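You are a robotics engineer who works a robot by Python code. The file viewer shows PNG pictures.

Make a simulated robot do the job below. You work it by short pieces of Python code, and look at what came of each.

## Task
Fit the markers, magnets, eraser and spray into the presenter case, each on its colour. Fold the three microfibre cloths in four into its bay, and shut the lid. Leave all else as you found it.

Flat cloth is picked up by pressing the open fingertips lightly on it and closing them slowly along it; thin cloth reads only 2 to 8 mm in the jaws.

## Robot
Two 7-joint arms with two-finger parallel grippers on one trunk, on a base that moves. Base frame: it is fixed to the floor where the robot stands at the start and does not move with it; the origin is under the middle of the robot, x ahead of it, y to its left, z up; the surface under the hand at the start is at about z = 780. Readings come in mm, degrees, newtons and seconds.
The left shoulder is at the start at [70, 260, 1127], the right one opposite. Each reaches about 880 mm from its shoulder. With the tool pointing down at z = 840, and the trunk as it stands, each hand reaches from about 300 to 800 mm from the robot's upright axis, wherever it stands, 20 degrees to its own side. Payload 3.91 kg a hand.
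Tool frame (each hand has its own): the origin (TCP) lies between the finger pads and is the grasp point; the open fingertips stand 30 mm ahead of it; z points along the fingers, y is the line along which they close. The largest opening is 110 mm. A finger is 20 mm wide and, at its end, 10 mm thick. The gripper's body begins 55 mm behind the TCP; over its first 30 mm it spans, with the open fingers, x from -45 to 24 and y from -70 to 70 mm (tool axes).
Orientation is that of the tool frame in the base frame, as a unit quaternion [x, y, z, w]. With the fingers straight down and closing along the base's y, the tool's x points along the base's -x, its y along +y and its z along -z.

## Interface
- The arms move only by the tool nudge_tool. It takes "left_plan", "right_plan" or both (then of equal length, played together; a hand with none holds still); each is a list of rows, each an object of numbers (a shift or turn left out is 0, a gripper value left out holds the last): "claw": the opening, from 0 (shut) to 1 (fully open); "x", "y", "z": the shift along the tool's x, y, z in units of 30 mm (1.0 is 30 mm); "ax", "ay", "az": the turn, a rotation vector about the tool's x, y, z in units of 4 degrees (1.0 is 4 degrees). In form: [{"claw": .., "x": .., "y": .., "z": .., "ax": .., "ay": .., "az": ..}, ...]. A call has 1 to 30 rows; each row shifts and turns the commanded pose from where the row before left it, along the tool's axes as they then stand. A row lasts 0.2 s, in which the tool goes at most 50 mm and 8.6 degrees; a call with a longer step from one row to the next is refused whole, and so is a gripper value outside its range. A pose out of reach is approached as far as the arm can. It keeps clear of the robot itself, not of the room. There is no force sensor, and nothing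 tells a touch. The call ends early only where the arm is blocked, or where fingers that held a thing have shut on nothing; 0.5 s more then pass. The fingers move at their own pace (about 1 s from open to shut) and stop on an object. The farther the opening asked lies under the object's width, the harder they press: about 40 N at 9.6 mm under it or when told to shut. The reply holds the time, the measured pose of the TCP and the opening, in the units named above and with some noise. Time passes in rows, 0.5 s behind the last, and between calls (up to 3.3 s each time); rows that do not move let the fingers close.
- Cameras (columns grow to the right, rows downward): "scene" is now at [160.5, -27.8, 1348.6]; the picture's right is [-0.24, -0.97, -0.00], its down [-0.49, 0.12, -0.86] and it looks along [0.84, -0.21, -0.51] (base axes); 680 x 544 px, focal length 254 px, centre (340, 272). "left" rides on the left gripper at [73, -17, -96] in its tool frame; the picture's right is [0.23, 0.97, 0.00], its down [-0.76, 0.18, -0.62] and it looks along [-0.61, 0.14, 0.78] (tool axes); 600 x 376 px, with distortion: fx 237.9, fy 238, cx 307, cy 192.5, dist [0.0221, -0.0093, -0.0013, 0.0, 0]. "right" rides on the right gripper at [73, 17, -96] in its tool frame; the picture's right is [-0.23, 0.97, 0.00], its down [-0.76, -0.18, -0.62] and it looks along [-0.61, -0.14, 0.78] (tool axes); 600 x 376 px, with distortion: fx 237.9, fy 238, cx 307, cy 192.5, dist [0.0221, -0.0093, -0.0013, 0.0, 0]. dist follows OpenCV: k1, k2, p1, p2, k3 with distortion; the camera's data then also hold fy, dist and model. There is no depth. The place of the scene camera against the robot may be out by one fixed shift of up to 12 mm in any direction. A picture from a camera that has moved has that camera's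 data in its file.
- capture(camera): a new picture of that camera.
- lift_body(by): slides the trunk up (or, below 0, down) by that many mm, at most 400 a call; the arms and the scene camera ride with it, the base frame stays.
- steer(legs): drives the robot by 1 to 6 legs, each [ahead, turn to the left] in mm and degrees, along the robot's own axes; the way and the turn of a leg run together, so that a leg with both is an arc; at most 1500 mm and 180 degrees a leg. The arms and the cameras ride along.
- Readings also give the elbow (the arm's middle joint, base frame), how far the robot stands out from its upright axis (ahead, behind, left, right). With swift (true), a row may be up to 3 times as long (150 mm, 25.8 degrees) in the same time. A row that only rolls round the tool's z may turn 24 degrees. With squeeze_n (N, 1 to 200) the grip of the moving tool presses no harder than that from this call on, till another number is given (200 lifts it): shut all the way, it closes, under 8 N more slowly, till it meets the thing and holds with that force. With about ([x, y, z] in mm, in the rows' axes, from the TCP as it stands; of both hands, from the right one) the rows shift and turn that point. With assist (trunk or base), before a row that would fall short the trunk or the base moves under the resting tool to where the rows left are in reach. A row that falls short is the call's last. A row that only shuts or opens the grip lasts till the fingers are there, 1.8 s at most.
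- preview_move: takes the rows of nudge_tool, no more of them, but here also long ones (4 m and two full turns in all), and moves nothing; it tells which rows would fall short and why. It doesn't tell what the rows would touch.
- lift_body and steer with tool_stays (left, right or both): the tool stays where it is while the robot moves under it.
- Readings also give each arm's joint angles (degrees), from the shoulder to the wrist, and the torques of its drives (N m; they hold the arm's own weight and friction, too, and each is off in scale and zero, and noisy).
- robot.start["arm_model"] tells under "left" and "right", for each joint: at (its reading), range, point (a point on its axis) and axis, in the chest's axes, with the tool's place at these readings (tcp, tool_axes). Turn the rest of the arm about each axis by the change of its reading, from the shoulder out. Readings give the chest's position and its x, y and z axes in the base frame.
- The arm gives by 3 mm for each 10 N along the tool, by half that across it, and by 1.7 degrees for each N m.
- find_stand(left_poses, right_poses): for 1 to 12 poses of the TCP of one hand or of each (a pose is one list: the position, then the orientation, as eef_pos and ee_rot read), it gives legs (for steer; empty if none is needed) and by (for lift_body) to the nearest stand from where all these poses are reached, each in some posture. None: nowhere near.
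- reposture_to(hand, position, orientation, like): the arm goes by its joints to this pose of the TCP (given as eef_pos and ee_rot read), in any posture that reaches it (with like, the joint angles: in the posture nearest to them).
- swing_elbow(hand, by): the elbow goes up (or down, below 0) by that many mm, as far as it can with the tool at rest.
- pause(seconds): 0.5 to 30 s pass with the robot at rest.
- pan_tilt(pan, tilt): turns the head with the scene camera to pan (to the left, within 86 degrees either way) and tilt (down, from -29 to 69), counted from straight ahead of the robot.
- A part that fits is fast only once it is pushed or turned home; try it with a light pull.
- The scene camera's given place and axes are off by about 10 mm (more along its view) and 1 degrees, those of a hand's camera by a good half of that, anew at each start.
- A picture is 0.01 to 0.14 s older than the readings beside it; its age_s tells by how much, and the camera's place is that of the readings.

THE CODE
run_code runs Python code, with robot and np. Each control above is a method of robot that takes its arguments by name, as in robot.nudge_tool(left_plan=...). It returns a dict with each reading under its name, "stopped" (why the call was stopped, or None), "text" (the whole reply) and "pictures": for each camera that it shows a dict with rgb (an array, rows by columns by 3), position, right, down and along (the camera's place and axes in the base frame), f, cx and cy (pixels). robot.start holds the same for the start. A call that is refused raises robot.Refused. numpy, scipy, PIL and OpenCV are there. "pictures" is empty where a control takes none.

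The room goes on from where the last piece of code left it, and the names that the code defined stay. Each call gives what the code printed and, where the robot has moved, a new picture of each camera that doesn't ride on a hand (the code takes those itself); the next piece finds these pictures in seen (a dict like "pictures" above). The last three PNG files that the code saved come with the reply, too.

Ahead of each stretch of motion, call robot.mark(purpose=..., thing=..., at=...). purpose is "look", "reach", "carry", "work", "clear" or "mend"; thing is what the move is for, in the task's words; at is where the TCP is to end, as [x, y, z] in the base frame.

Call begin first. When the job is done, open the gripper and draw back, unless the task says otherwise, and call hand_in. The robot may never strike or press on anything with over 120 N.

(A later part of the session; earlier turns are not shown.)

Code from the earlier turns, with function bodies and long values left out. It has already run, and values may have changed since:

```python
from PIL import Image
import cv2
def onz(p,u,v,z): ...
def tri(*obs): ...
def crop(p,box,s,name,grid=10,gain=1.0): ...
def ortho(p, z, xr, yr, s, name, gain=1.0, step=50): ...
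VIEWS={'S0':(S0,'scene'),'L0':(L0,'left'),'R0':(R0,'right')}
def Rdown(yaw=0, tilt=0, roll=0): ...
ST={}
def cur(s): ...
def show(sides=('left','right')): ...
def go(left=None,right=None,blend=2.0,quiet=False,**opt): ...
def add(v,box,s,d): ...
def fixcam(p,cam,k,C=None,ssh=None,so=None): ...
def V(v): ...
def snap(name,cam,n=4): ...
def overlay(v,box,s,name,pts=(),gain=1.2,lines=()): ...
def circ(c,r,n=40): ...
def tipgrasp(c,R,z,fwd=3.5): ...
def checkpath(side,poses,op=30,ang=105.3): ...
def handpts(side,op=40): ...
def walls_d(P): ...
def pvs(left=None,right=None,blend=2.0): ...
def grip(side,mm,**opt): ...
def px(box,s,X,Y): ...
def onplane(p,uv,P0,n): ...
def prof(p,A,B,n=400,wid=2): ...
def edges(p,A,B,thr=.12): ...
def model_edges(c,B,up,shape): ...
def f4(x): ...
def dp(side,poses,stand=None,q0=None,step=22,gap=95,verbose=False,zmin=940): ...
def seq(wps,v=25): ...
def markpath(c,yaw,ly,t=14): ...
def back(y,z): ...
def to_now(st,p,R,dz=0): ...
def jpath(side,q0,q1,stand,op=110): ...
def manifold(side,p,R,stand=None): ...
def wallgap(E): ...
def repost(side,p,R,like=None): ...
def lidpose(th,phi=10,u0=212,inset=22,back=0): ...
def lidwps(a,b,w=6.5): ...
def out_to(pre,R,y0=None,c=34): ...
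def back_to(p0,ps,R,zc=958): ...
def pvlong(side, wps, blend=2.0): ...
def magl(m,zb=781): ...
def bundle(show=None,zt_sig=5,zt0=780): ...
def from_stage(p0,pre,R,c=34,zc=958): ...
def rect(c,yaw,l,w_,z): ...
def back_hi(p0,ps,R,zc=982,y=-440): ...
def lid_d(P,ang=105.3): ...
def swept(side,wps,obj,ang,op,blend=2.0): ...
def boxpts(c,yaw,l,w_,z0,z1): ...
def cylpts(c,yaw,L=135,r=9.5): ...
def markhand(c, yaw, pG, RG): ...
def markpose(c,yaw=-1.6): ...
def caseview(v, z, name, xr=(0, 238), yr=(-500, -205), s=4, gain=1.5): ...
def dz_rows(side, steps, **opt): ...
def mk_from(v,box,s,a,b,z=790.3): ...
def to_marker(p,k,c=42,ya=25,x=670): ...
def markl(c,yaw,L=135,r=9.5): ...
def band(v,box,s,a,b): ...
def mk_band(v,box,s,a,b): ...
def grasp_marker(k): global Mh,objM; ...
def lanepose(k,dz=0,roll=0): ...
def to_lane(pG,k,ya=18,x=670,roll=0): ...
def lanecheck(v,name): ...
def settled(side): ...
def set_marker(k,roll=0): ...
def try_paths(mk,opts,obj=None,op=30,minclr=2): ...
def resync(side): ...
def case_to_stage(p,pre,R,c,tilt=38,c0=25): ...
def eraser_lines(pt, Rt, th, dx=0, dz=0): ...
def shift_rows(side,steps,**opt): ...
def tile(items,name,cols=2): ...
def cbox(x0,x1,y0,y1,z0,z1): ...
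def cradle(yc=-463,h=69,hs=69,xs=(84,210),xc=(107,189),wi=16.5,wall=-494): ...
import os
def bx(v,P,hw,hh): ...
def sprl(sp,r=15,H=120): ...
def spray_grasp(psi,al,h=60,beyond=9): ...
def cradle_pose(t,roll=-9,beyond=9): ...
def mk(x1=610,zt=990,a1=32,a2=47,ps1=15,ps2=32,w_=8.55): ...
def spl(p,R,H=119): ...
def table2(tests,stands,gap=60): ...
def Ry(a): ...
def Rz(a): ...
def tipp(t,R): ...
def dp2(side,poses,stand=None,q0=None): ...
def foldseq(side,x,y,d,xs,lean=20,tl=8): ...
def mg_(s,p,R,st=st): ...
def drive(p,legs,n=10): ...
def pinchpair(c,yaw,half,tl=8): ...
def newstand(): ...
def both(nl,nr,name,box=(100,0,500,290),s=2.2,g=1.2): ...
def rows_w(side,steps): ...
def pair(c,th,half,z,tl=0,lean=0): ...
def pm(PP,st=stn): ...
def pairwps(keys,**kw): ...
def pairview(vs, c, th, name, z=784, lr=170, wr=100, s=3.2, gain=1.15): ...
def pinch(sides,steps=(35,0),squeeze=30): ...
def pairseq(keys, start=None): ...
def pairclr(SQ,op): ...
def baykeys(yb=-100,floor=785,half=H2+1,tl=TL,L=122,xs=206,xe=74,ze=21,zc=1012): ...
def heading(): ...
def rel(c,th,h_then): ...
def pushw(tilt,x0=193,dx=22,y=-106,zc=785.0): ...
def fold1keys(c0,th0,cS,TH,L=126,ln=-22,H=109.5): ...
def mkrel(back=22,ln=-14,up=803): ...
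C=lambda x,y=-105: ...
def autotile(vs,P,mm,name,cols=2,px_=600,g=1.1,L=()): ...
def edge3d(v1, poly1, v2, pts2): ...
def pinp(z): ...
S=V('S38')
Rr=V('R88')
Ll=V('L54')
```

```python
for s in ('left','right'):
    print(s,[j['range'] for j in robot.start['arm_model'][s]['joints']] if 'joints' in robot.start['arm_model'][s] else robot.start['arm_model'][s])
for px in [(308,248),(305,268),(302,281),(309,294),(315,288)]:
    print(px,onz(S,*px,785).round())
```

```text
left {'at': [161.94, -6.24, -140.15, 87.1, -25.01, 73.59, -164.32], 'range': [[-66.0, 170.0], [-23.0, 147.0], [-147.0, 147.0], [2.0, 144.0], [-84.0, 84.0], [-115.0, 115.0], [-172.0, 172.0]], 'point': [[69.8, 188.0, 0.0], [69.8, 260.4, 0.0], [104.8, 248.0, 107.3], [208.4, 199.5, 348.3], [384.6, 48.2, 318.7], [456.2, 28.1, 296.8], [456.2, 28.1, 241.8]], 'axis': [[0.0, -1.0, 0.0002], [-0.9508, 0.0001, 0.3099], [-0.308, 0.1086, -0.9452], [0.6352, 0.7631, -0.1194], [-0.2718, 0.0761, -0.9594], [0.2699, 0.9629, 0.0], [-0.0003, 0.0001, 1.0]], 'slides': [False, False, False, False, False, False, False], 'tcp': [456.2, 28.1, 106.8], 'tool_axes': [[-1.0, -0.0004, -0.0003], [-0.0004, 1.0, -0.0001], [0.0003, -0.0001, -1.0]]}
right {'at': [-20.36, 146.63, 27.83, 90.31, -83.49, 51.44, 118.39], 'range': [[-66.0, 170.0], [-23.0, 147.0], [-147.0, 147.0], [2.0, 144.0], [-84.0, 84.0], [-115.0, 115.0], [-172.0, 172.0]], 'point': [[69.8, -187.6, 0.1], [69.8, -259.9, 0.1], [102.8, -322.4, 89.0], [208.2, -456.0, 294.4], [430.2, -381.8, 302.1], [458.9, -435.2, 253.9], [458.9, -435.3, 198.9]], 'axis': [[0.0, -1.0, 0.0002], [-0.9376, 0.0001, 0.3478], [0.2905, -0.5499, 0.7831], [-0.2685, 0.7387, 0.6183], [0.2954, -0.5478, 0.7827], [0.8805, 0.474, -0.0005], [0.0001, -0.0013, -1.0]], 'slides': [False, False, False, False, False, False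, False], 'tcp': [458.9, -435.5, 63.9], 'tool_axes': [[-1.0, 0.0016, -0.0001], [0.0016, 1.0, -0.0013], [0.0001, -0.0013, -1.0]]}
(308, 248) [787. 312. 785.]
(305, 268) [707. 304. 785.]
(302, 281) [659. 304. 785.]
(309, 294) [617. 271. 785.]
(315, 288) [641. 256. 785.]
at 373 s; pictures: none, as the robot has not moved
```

```python
resync('left')
RL=Rdown(-22,18)
w=[dict(p=tipp([742,408,895],Rdown(-17,20)),R=Rdown(-17,20),v=24),dict(p=tipp([724,442,848],RL),R=RL,v=24)]
t=pvs(left=w);print(t)
if 'every row' in t:
    robot.mark(purpose='mend',thing='yellow microfibre cloth',at=w[-1]['p'].round().tolist())
    go(left=w,quiet=True)
    snap('L55','left',3);snap('S39','scene',4)
    crop(V('S39'),(220,190,350,320),8,'a.png',gain=1.2,grid=10)
    crop(V('L55'),(100,0,500,250),3,'b.png',gain=1.1,grid=20)
    show()
```

```text
7 every row is in reach
left rows 7 miss [0.1, 0.2, 0.4] 0.31
left p [715.5, 445.7, 876.9] z [0.286, -0.113, -0.951] y [0.37, 0.929, 0.001] open 2.7 
   q [70.6, 33.9, -107.1, 81.3, -42.0, -15.7, 100.7] el [486.0, 608.0, 1250.0] 
   tq [22.99, 1.8, 6.74, 0.85, 0.58, -0.51, 0.01]
right p [606.5, 242.1, 810.4] z [0.475, 0.48, -0.738] y [-0.708, 0.706, 0.003] open 0.0 
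   q [28.9, 10.3, -87.9, 84.6, 9.5, -50.4, 50.4] el [492.0, -146.0, 1038.0] 
   tq [9.64, -2.26, 2.03, 1.81, -0.35, -0.49, 0.08]
t 375.2 base [192.2, 101.8, 9.7] chest [190.1, 102.6, 1368.1] stopped None
at 375 s; pictures: scene, a.png, b.png
```

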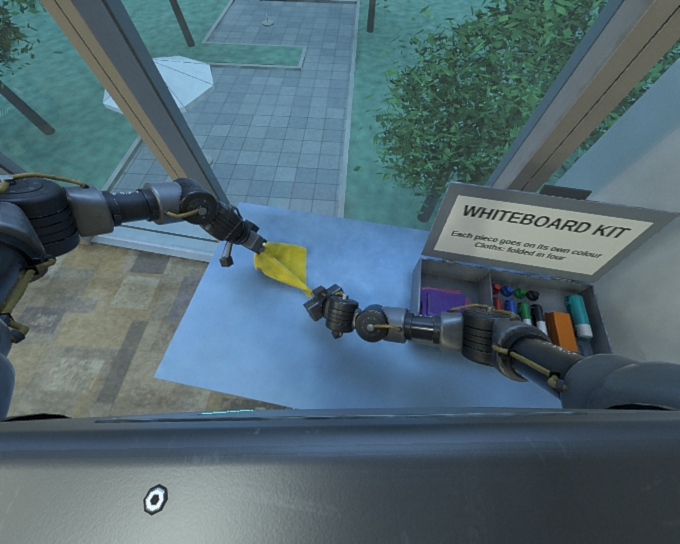

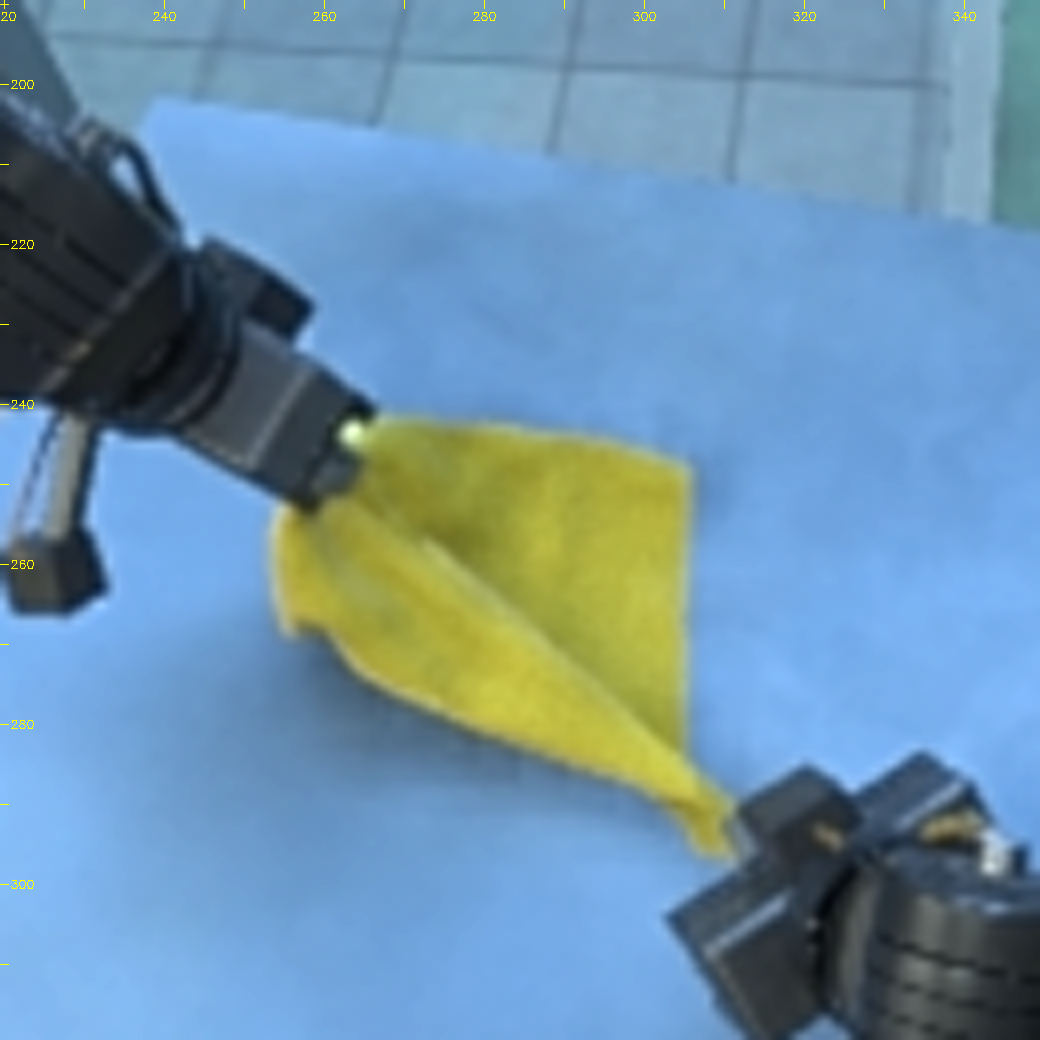

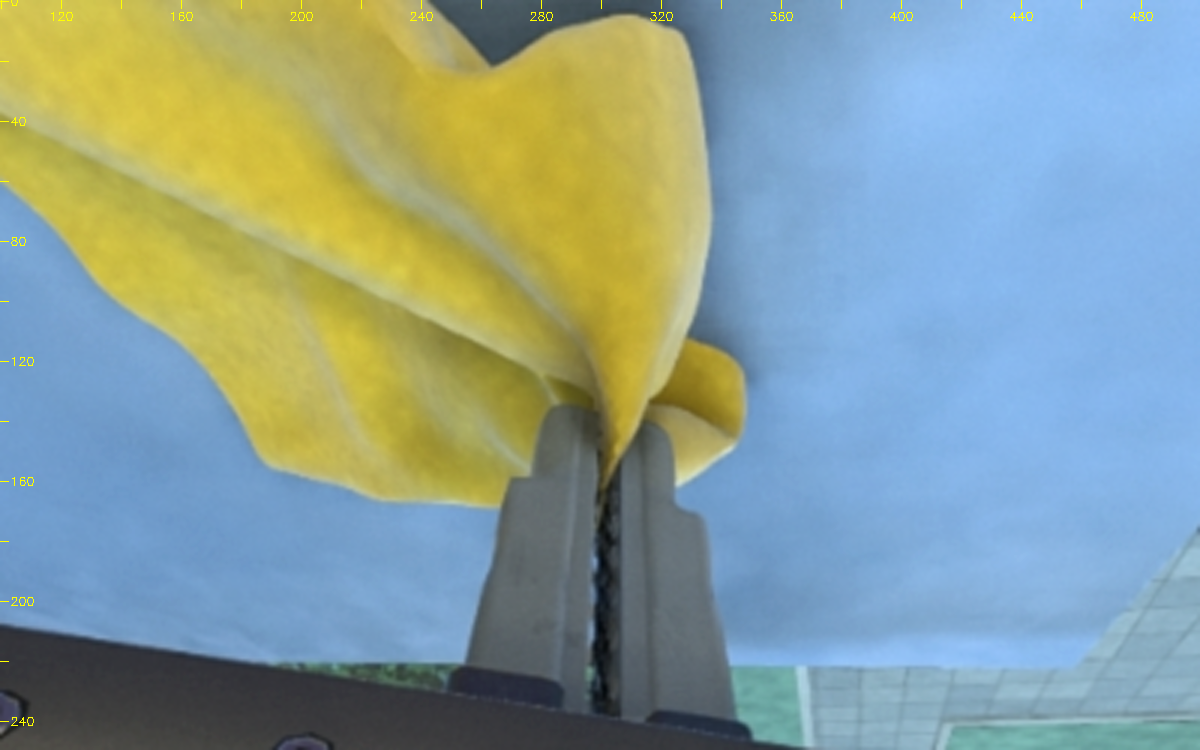

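```python
def yel(p):
    a=p['rgb'].astype(int);return (a[...,0]>a[...,2]+45)&(a[...,1]>a[...,2]+35)&(a[...,0]>110)&(np.abs(a[...,0]-a[...,1])<50)
print([(k,int(yel(v[0]).sum())) for k,v in VIEWS.items() if yel(v[0]).sum()>2500])
ims=[]
for k in ['S33','S34','S35','S36','S37','S39']:
    a=ortho(V(k),785,(520,900),(150,560),1.5,None,gain=1.15);a=a.copy();cv2.putText(a,k,(10,30),0,1,(255,255,255),2);ims.append(a)
Image.fromarray(np.vstack([np.hstack(ims[:3]),np.hstack(ims[3:])])).save('a.png')
```

```text
[('L2', 2815), ('R29', 4165), ('R33', 30189), ('R34', 34461), ('R50', 6567), ('R51', 11581), ('L17', 6772), ('L18', 5610), ('L23', 2881), ('L24', 4114), ('R60', 7148), ('L25', 3882), ('L26', 6873), ('R62', 3219), ('R69', 6517), ('L32', 3730), ('R71', 4833), ('R72', 3476), ('L39', 3082), ('L40', 23331), ('L41', 33692), ('L42', 27103), ('L43', 19907), ('L44', 19868), ('L45', 20710), ('L46', 28858), ('R83', 4138), ('L47', 29262), ('R84', 4273), ('L48', 27179), ('L49', 26136), ('L50', 18794), ('L51', 24909), ('R86', 2720), ('L52', 16859), ('L53', 16822), ('L54', 16758), ('L55', 31811)]
at 375 s; pictures: a.png
```

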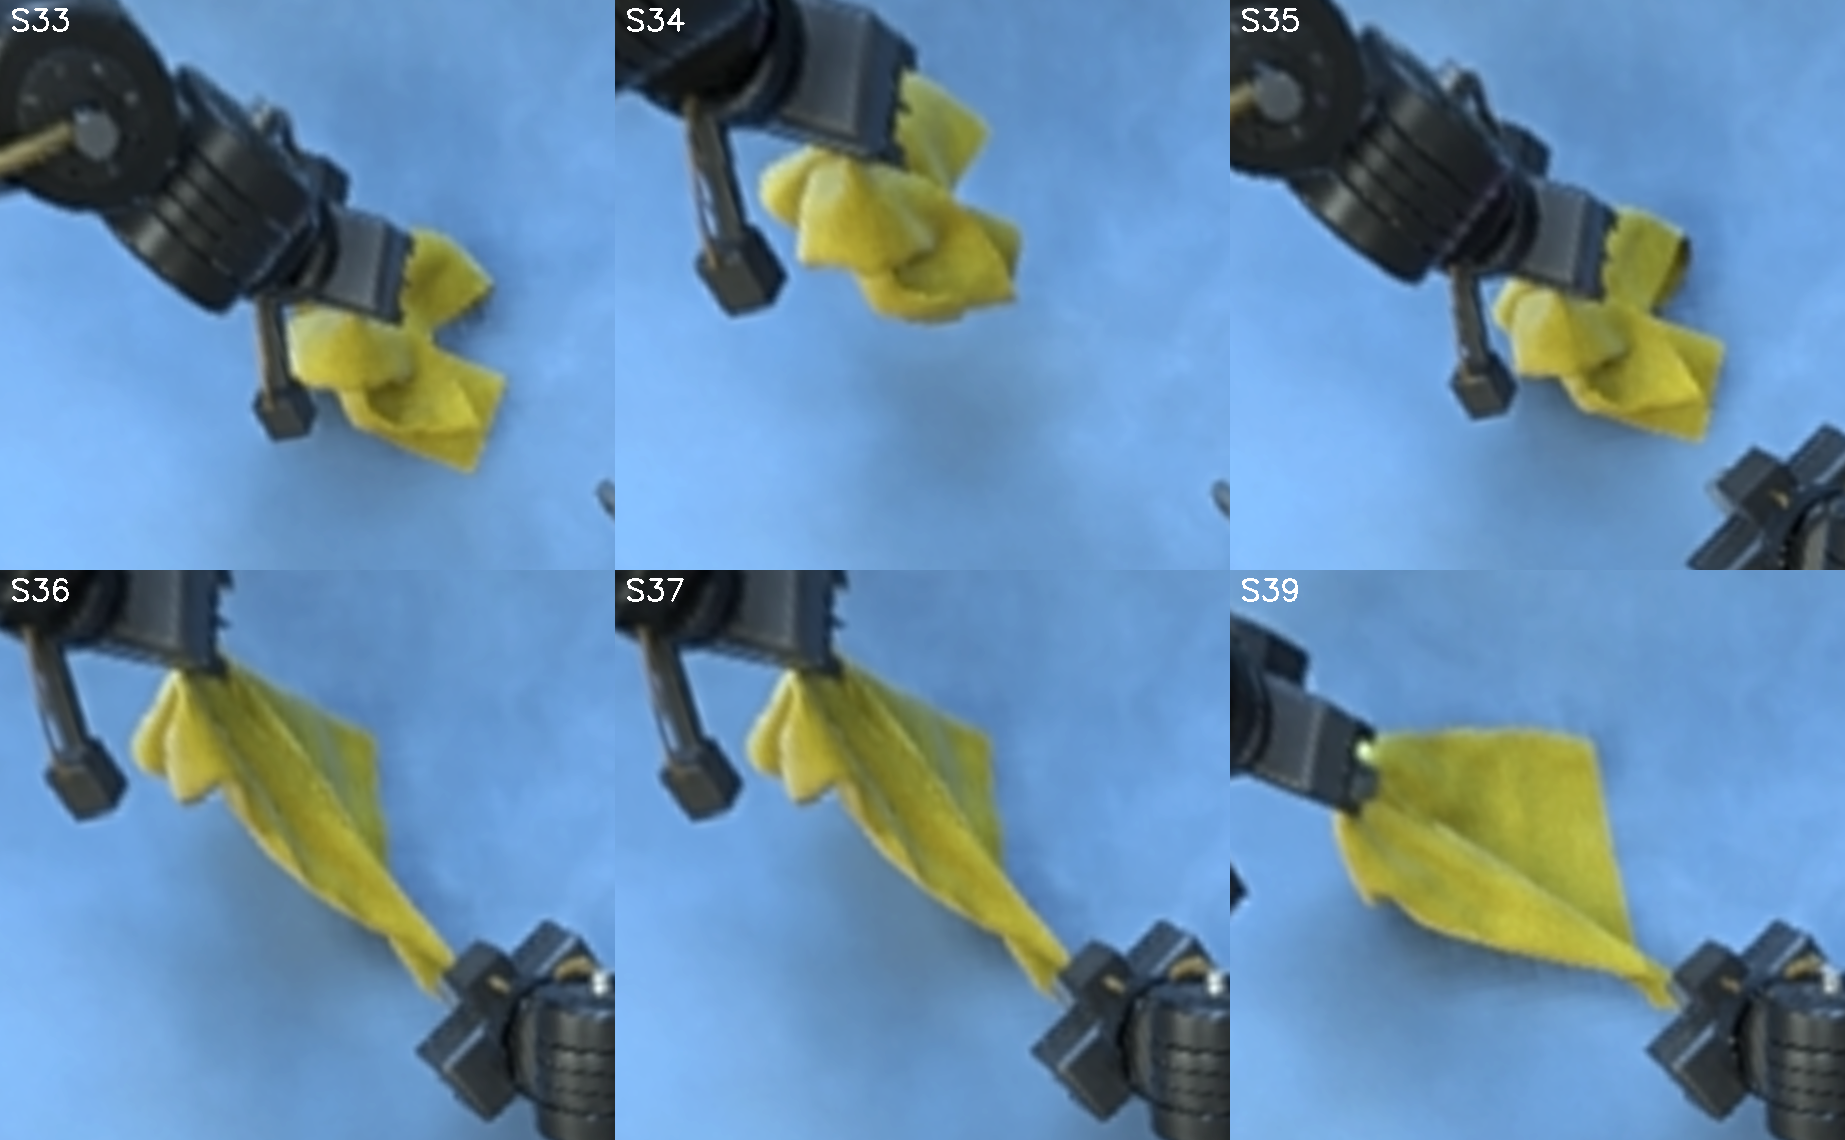

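```python
ims=[]
for k in ['R33','R34','L40','L41','L42','L43']:
    a=ortho(V(k),790,(540,900),(100,500),1.5,None,gain=1.05);a=a.copy();cv2.putText(a,k,(10,30),0,1,(255,255,255),2);ims.append(a)
Image.fromarray(np.vstack([np.hstack(ims[:3]),np.hstack(ims[3:])])).save('a.png')
ims=[]
for k in ['L40','L41','L44','L46','L48','L49','L50','L51','L52']:
    a=V(k)['rgb'][::-1,::-1].copy();cv2.putText(a,k,(10,30),0,1,(255,255,255),2);ims.append(a)
Image.fromarray(np.vstack([np.hstack(ims[:3]),np.hstack(ims[3:6]),np.hstack(ims[6:])])).save('b.png')
```

```text
at 375 s; pictures: a.png, b.png
```

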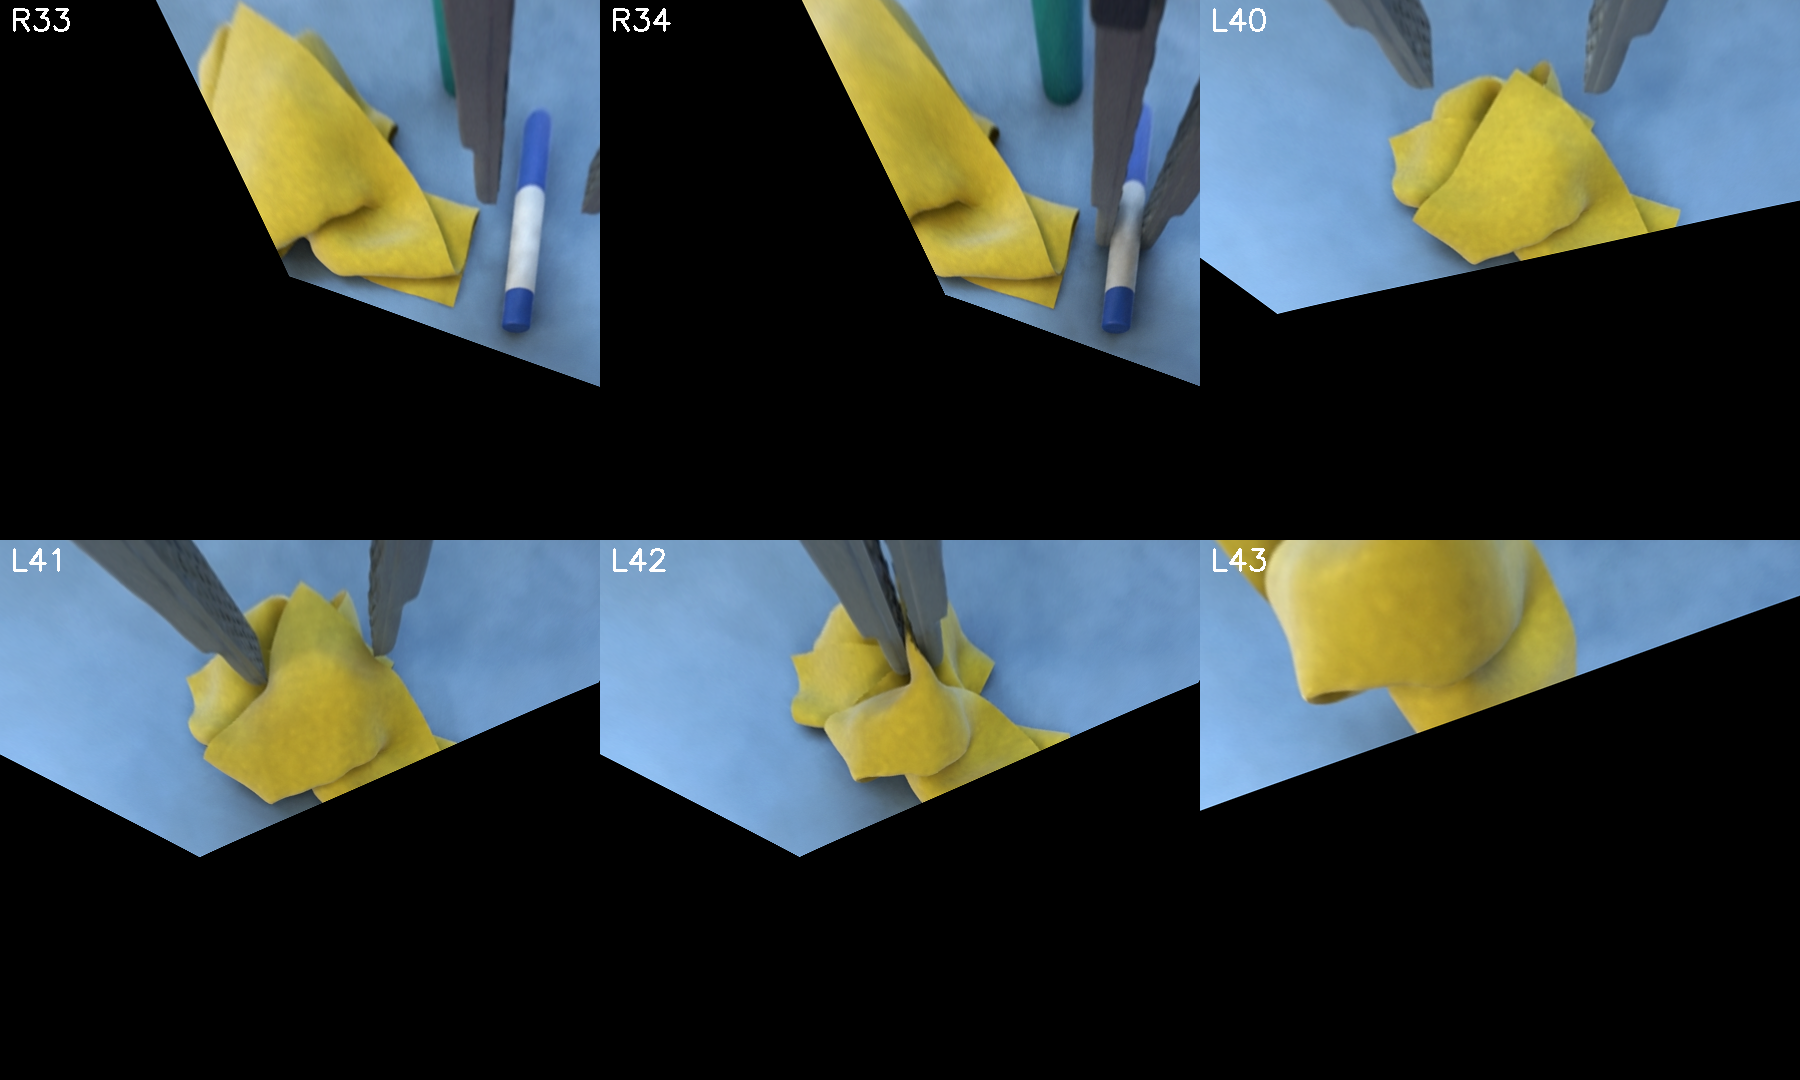

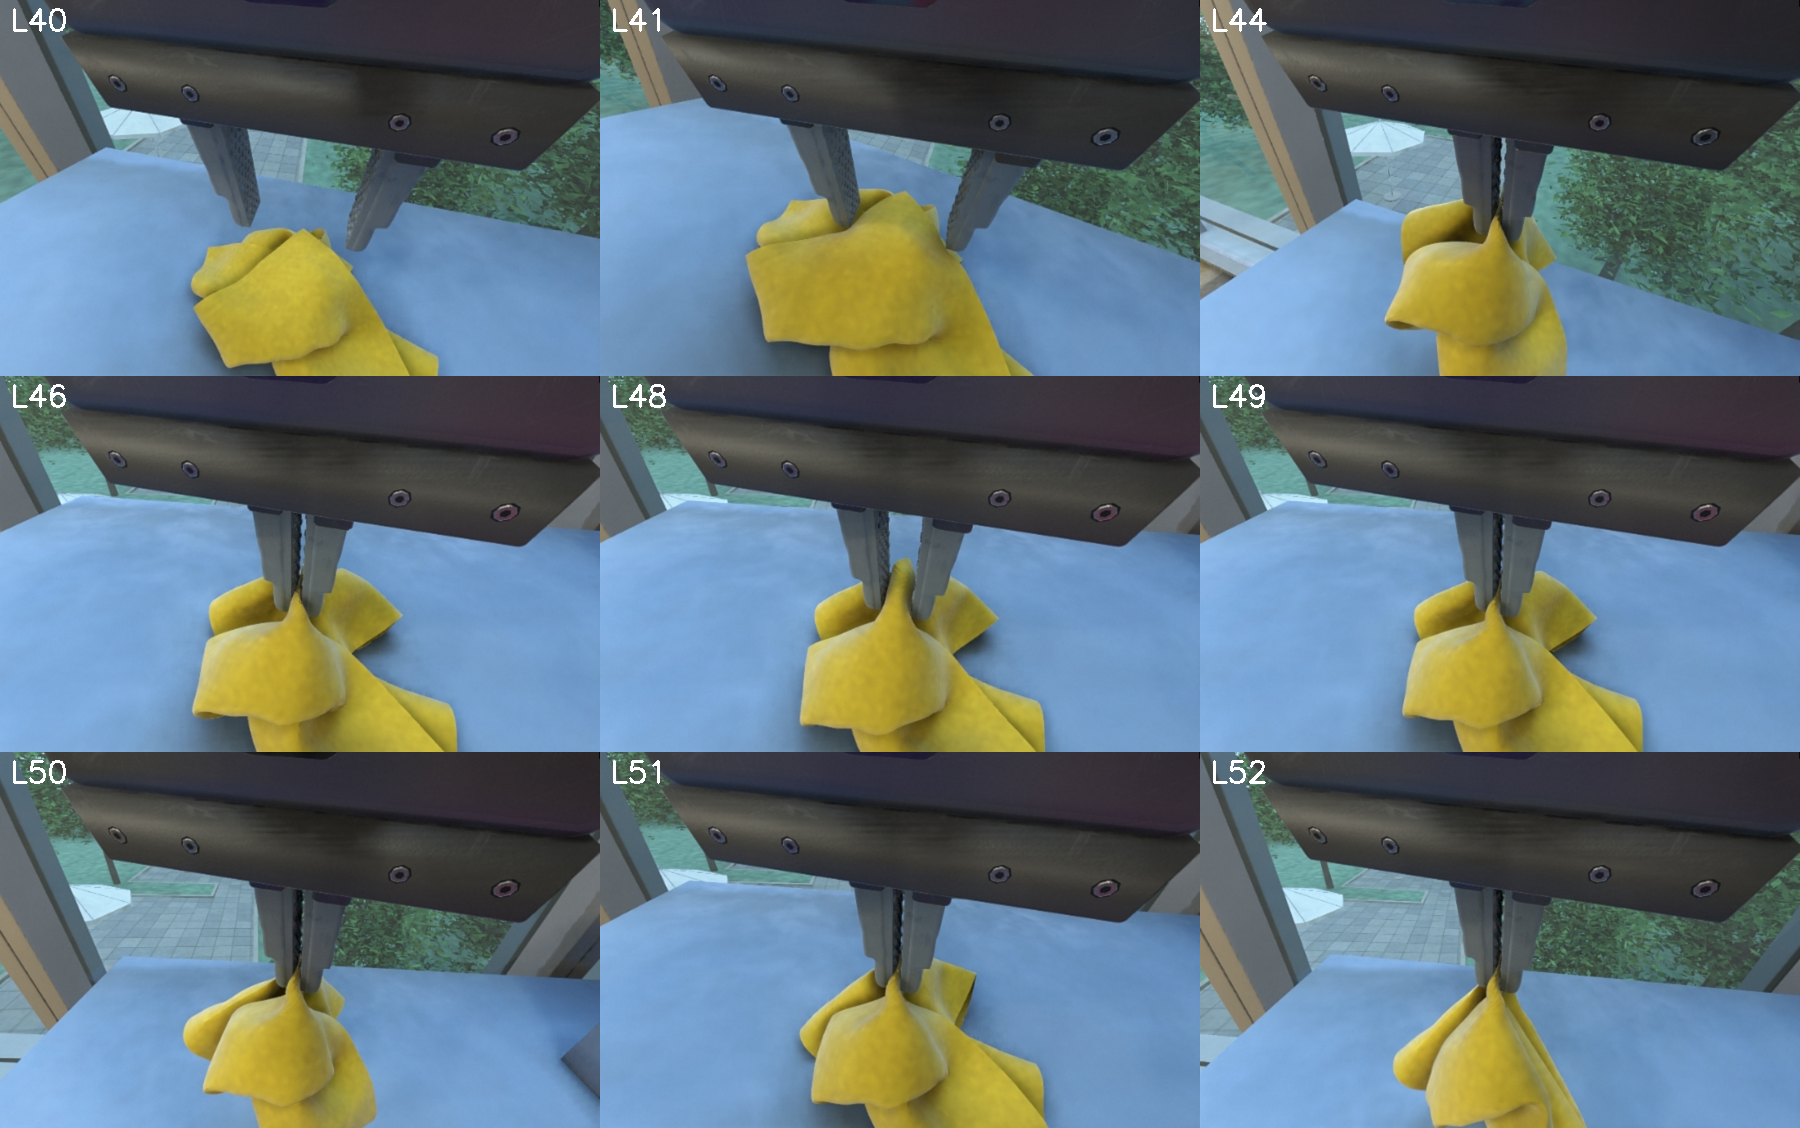

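```python
resync('left')
p0,R0=cur('left')
RL2=Rdown(-35,14)
w=[dict(p=p0,R=R0,c=40,n=3),dict(p=p0+[0,0,30],R=R0,c=46,v=22),dict(p=tipp([748,400,925],RL2),R=RL2,c=40,v=26)]
t=pvs(left=w);print(t)
if 'every row' in t:
    robot.mark(purpose='clear',thing='yellow microfibre cloth',at=w[-1]['p'].round().tolist())
    go(left=w,quiet=True)
    snap('L56','left',4);snap('S40','scene',6);snap('R89','right',3)
    crop(V('S40'),(220,190,350,320),8,'a.png',gain=1.2,grid=10)
    crop(V('L56'),(100,0,500,250),4,'b.png',gain=1.1,grid=20)
    show()
```

```text
9 every row is in reach
left rows 9 miss [-0.7, 0.8, 0.2] 0.23
left p [741.4, 405.0, 954.3] z [0.202, -0.139, -0.97] y [0.574, 0.819, 0.002] open 39.8 
   q [80.6, 28.4, -106.7, 81.9, -53.8, -7.3, 97.0] el [523.0, 582.0, 1303.0] 
   tq [22.69, -0.88, 7.31, 0.78, 0.58, 0.11, 0.07]
right p [606.3, 242.0, 810.4] z [0.475, 0.48, -0.738] y [-0.708, 0.706, 0.003] open 0.0 
   q [28.9, 10.3, -87.9, 84.5, 9.5, -50.5, 50.4] el [491.0, -146.0, 1038.0] 
   tq [10.63, -2.64, 1.02, 2.13, -0.36, -0.31, 0.1]
t 378.2 base [192.2, 101.8, 9.8] chest [189.9, 103.0, 1368.6] stopped None
at 378 s; pictures: scene, a.png, b.png
```

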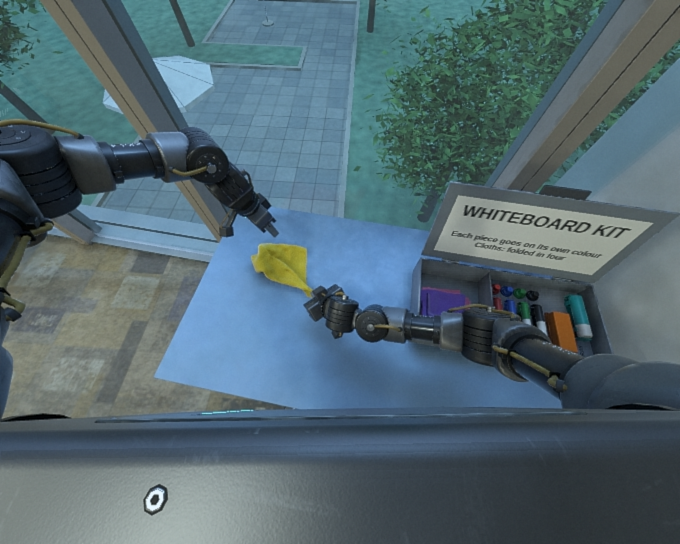

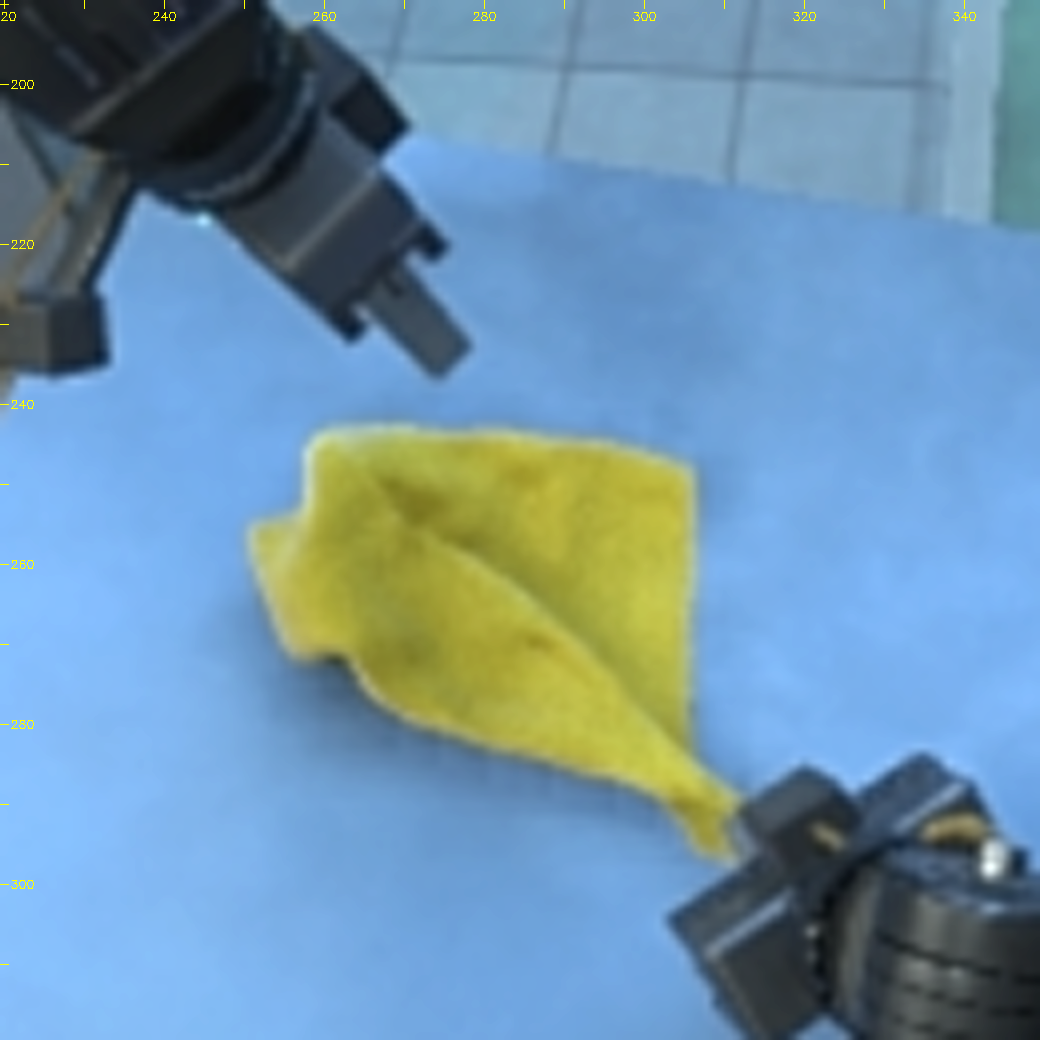

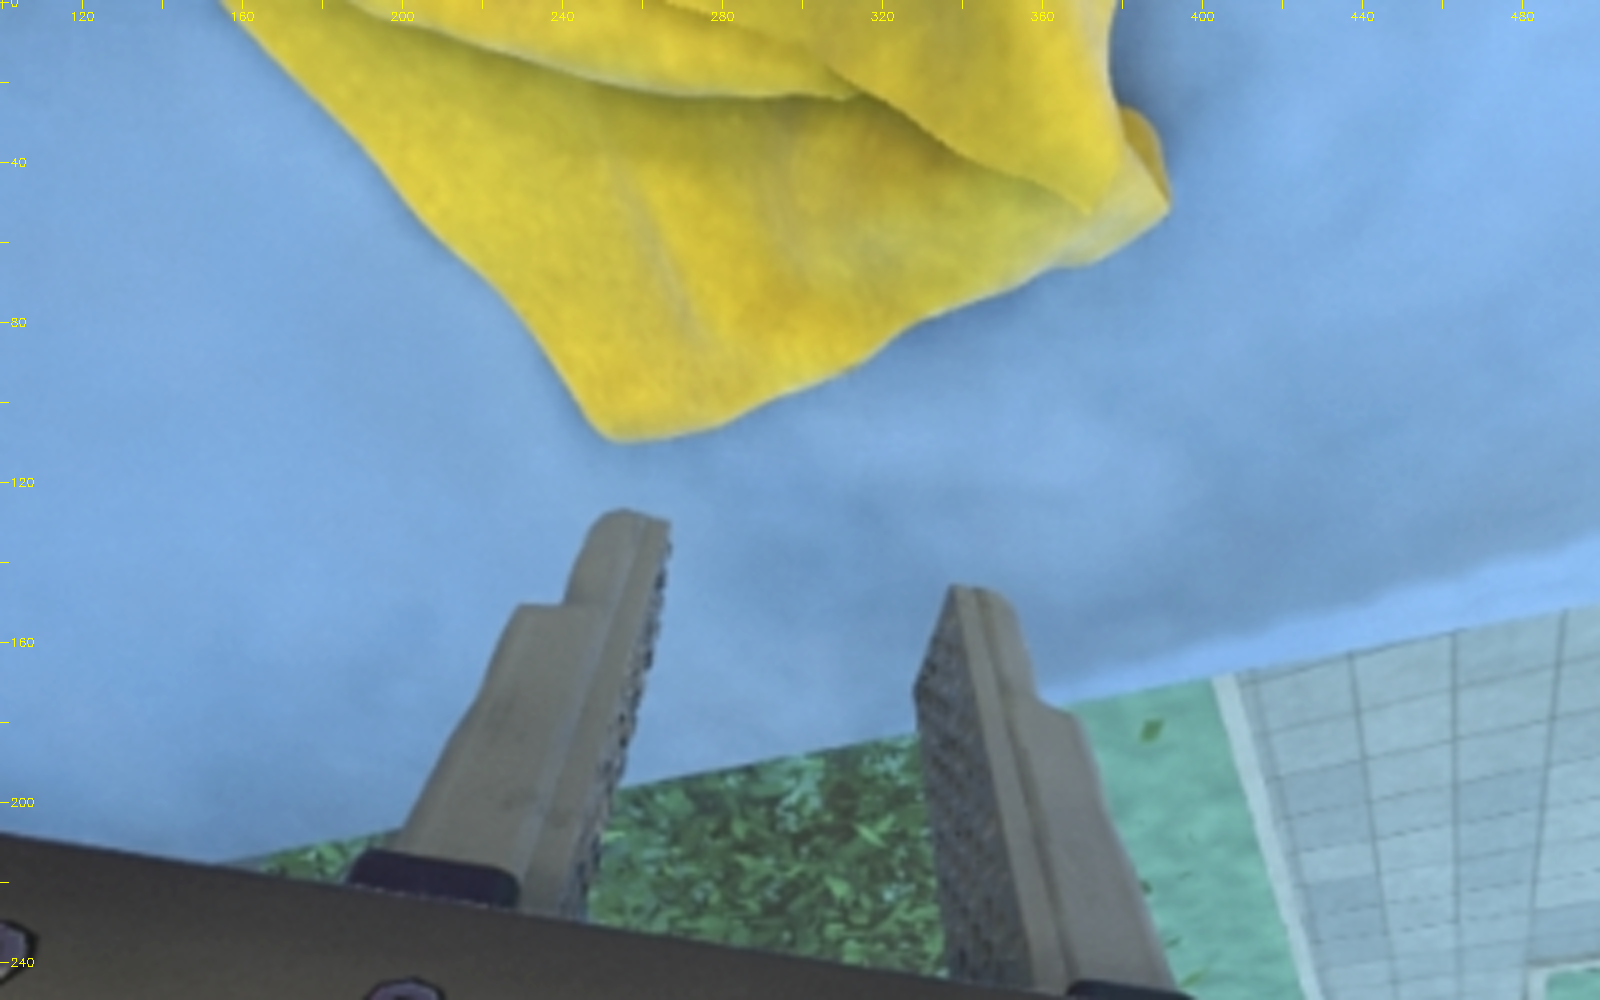

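```python
crop(V('L56'),(190,50,330,125),12,'a.png',gain=1.0,grid=10)
crop(V('L56'),(290,0,410,90),12,'b.png',gain=1.0,grid=10)
a=ortho(V('L56'),783,(640,840),(260,520),4,None);b=ortho(V('S40'),783,(600,840),(230,520),4,'c.png',gain=1.2)
print('T',tri((V('L56'),372,53),(V('S40'),262,245)))
print('Q',onz(V('L56'),252,109,783),onz(V('S40'),306,248,783))
```

```text
T (array([748.4, 453.5, 830.9]), [2.4, 2.4])
Q [785.67017791 310.1195777  783.        ] [787.15387355 319.28956082 783.        ]
at 378 s; pictures: a.png, b.png, c.png
```

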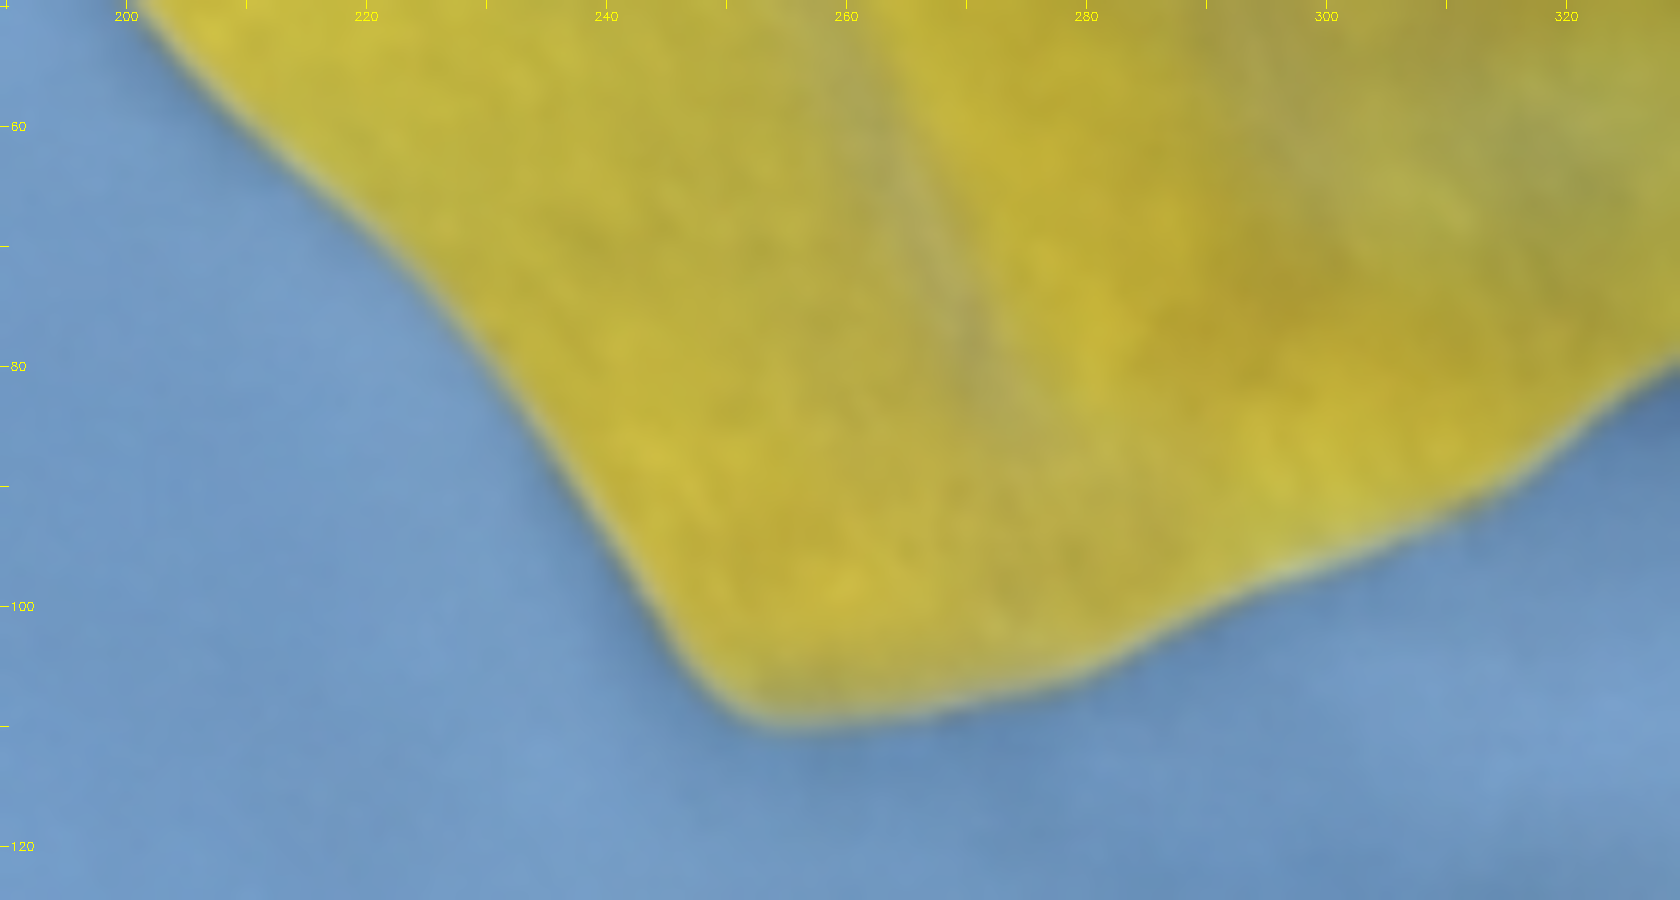

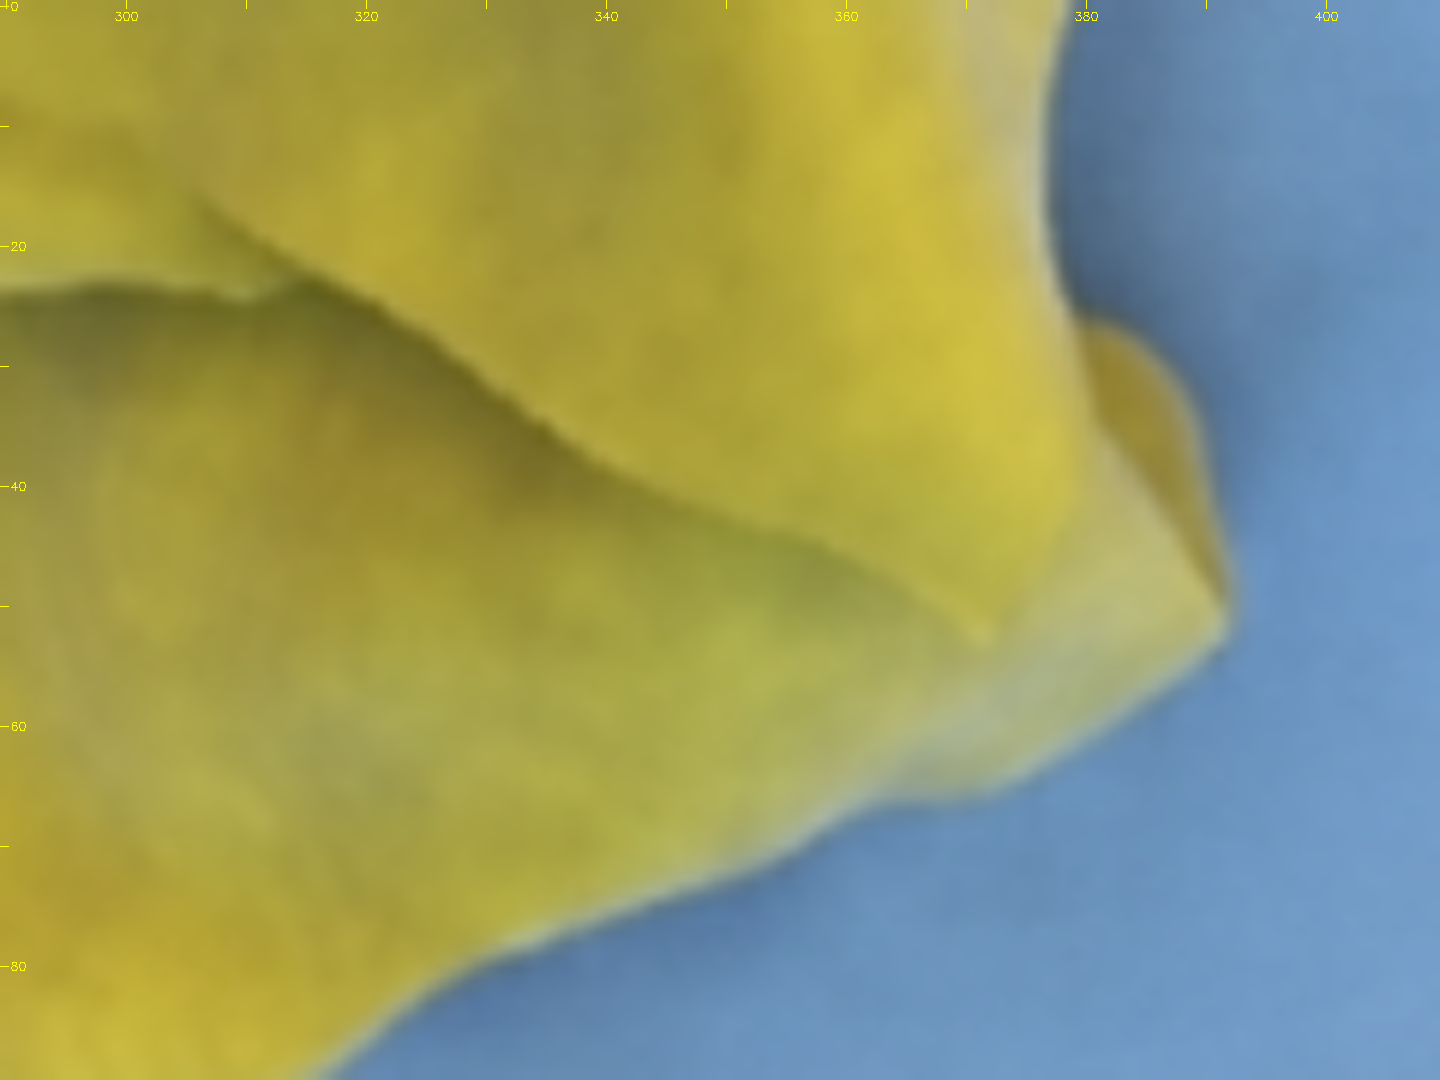

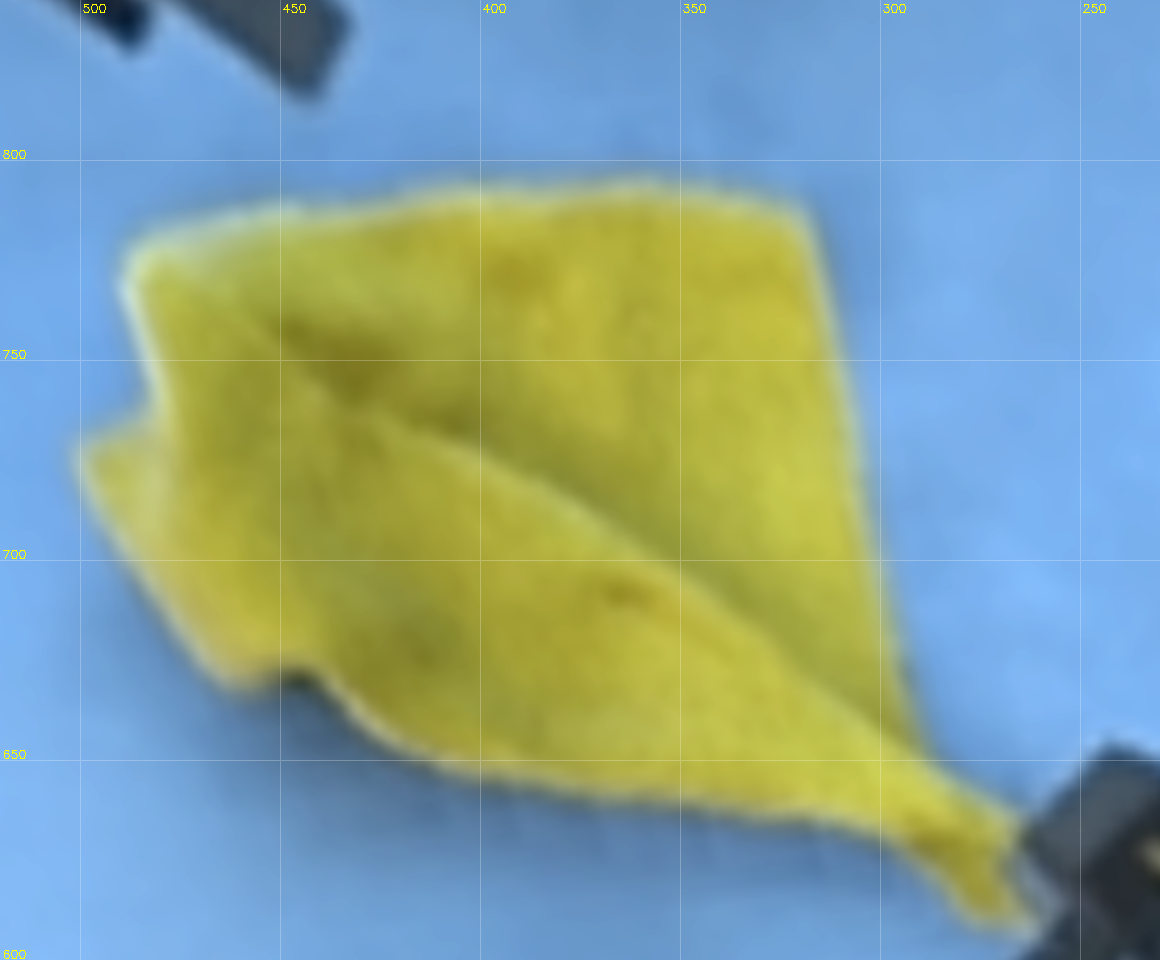

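```python
NOW=(190,103,9.8,1369)
qR=np.array(ST['right_joint angles']);qL=np.array(ST['left_joint angles'])
for tl in (40,30,20,10):
    R=Rdown(45,tl);P=[cur('right'),(tipp([622,258,810],R),R),(tipp([626,264,782],R),R)]
    for yh,th_ in((25,35),(45,35),(25,20)):
        Rh=Rdown(yh,th_);m,Q,E=dp2('right',seq(P+[(tipp([610,230,1000],Rh),Rh),(tipp([590,180,1195],Rh),Rh)]),NOW,qR)
        print(tl,yh,th_,round(m),Q[-1].round() if m>=0 else Q,E[-1].round() if m>=0 else '')
print('left grasp margins: rows yaw, cols tilt')
for P in ([600,225,925],[540,230,925],[660,230,925]):
    print(P)
    for yw in(-40,-60,-80,-100,-120,-140):
        print(yw,[mg_('left',tipp(P,Rdown(yw,t)),Rdown(yw,t),NOW) for t in(0,20,40,55,70,85)])
```

```text
40 25 35 -1 16 
40 45 35 -1 17 
40 25 20 -1 14 
30 25 35 -1 18 
30 45 35 -1 19 
30 25 20 -1 16 
20 25 35 -1 20 
20 45 35 -1 21 
20 25 20 -1 18 
10 25 35 -1 23 
10 45 35 -1 24 
10 25 20 -1 20 
left grasp margins: rows yaw, cols tilt
[600, 225, 925]
-40 [24, 28, 23, 25, 31, 42]
-60 [24, 31, 29, 32, 39, 49]
-80 [24, 34, 36, 42, 50, 60]
-100 [24, 34, 42, 47, 51, 51]
-120 [24, 31, 37, 38, 36, 27]
-140 [24, 29, 29, 23, 11, -1]
[540, 230, 925]
-40 [23, 18, 14, 18, 25, 36]
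-60 [23, 20, 19, 23, 31, 42]
-80 [23, 24, 26, 32, 41, 51]
-100 [23, 29, 34, 42, 52, 54]
-120 [23, 32, 37, 39, 39, 37]
-140 [23, 29, 31, 29, 22, 13]
[660, 230, 925]
-40 [24, 34, 33, 34, 39, 49]
-60 [24, 35, 39, 42, 48, 57]
-80 [24, 35, 47, 52, 58, 55]
-100 [24, 34, 41, 45, 48, 42]
-120 [24, 31, 34, 33, 22, -1]
-140 [24, 28, 22, 2, -1, -1]
at 378 s; pictures: none, as the robot has not moved
```

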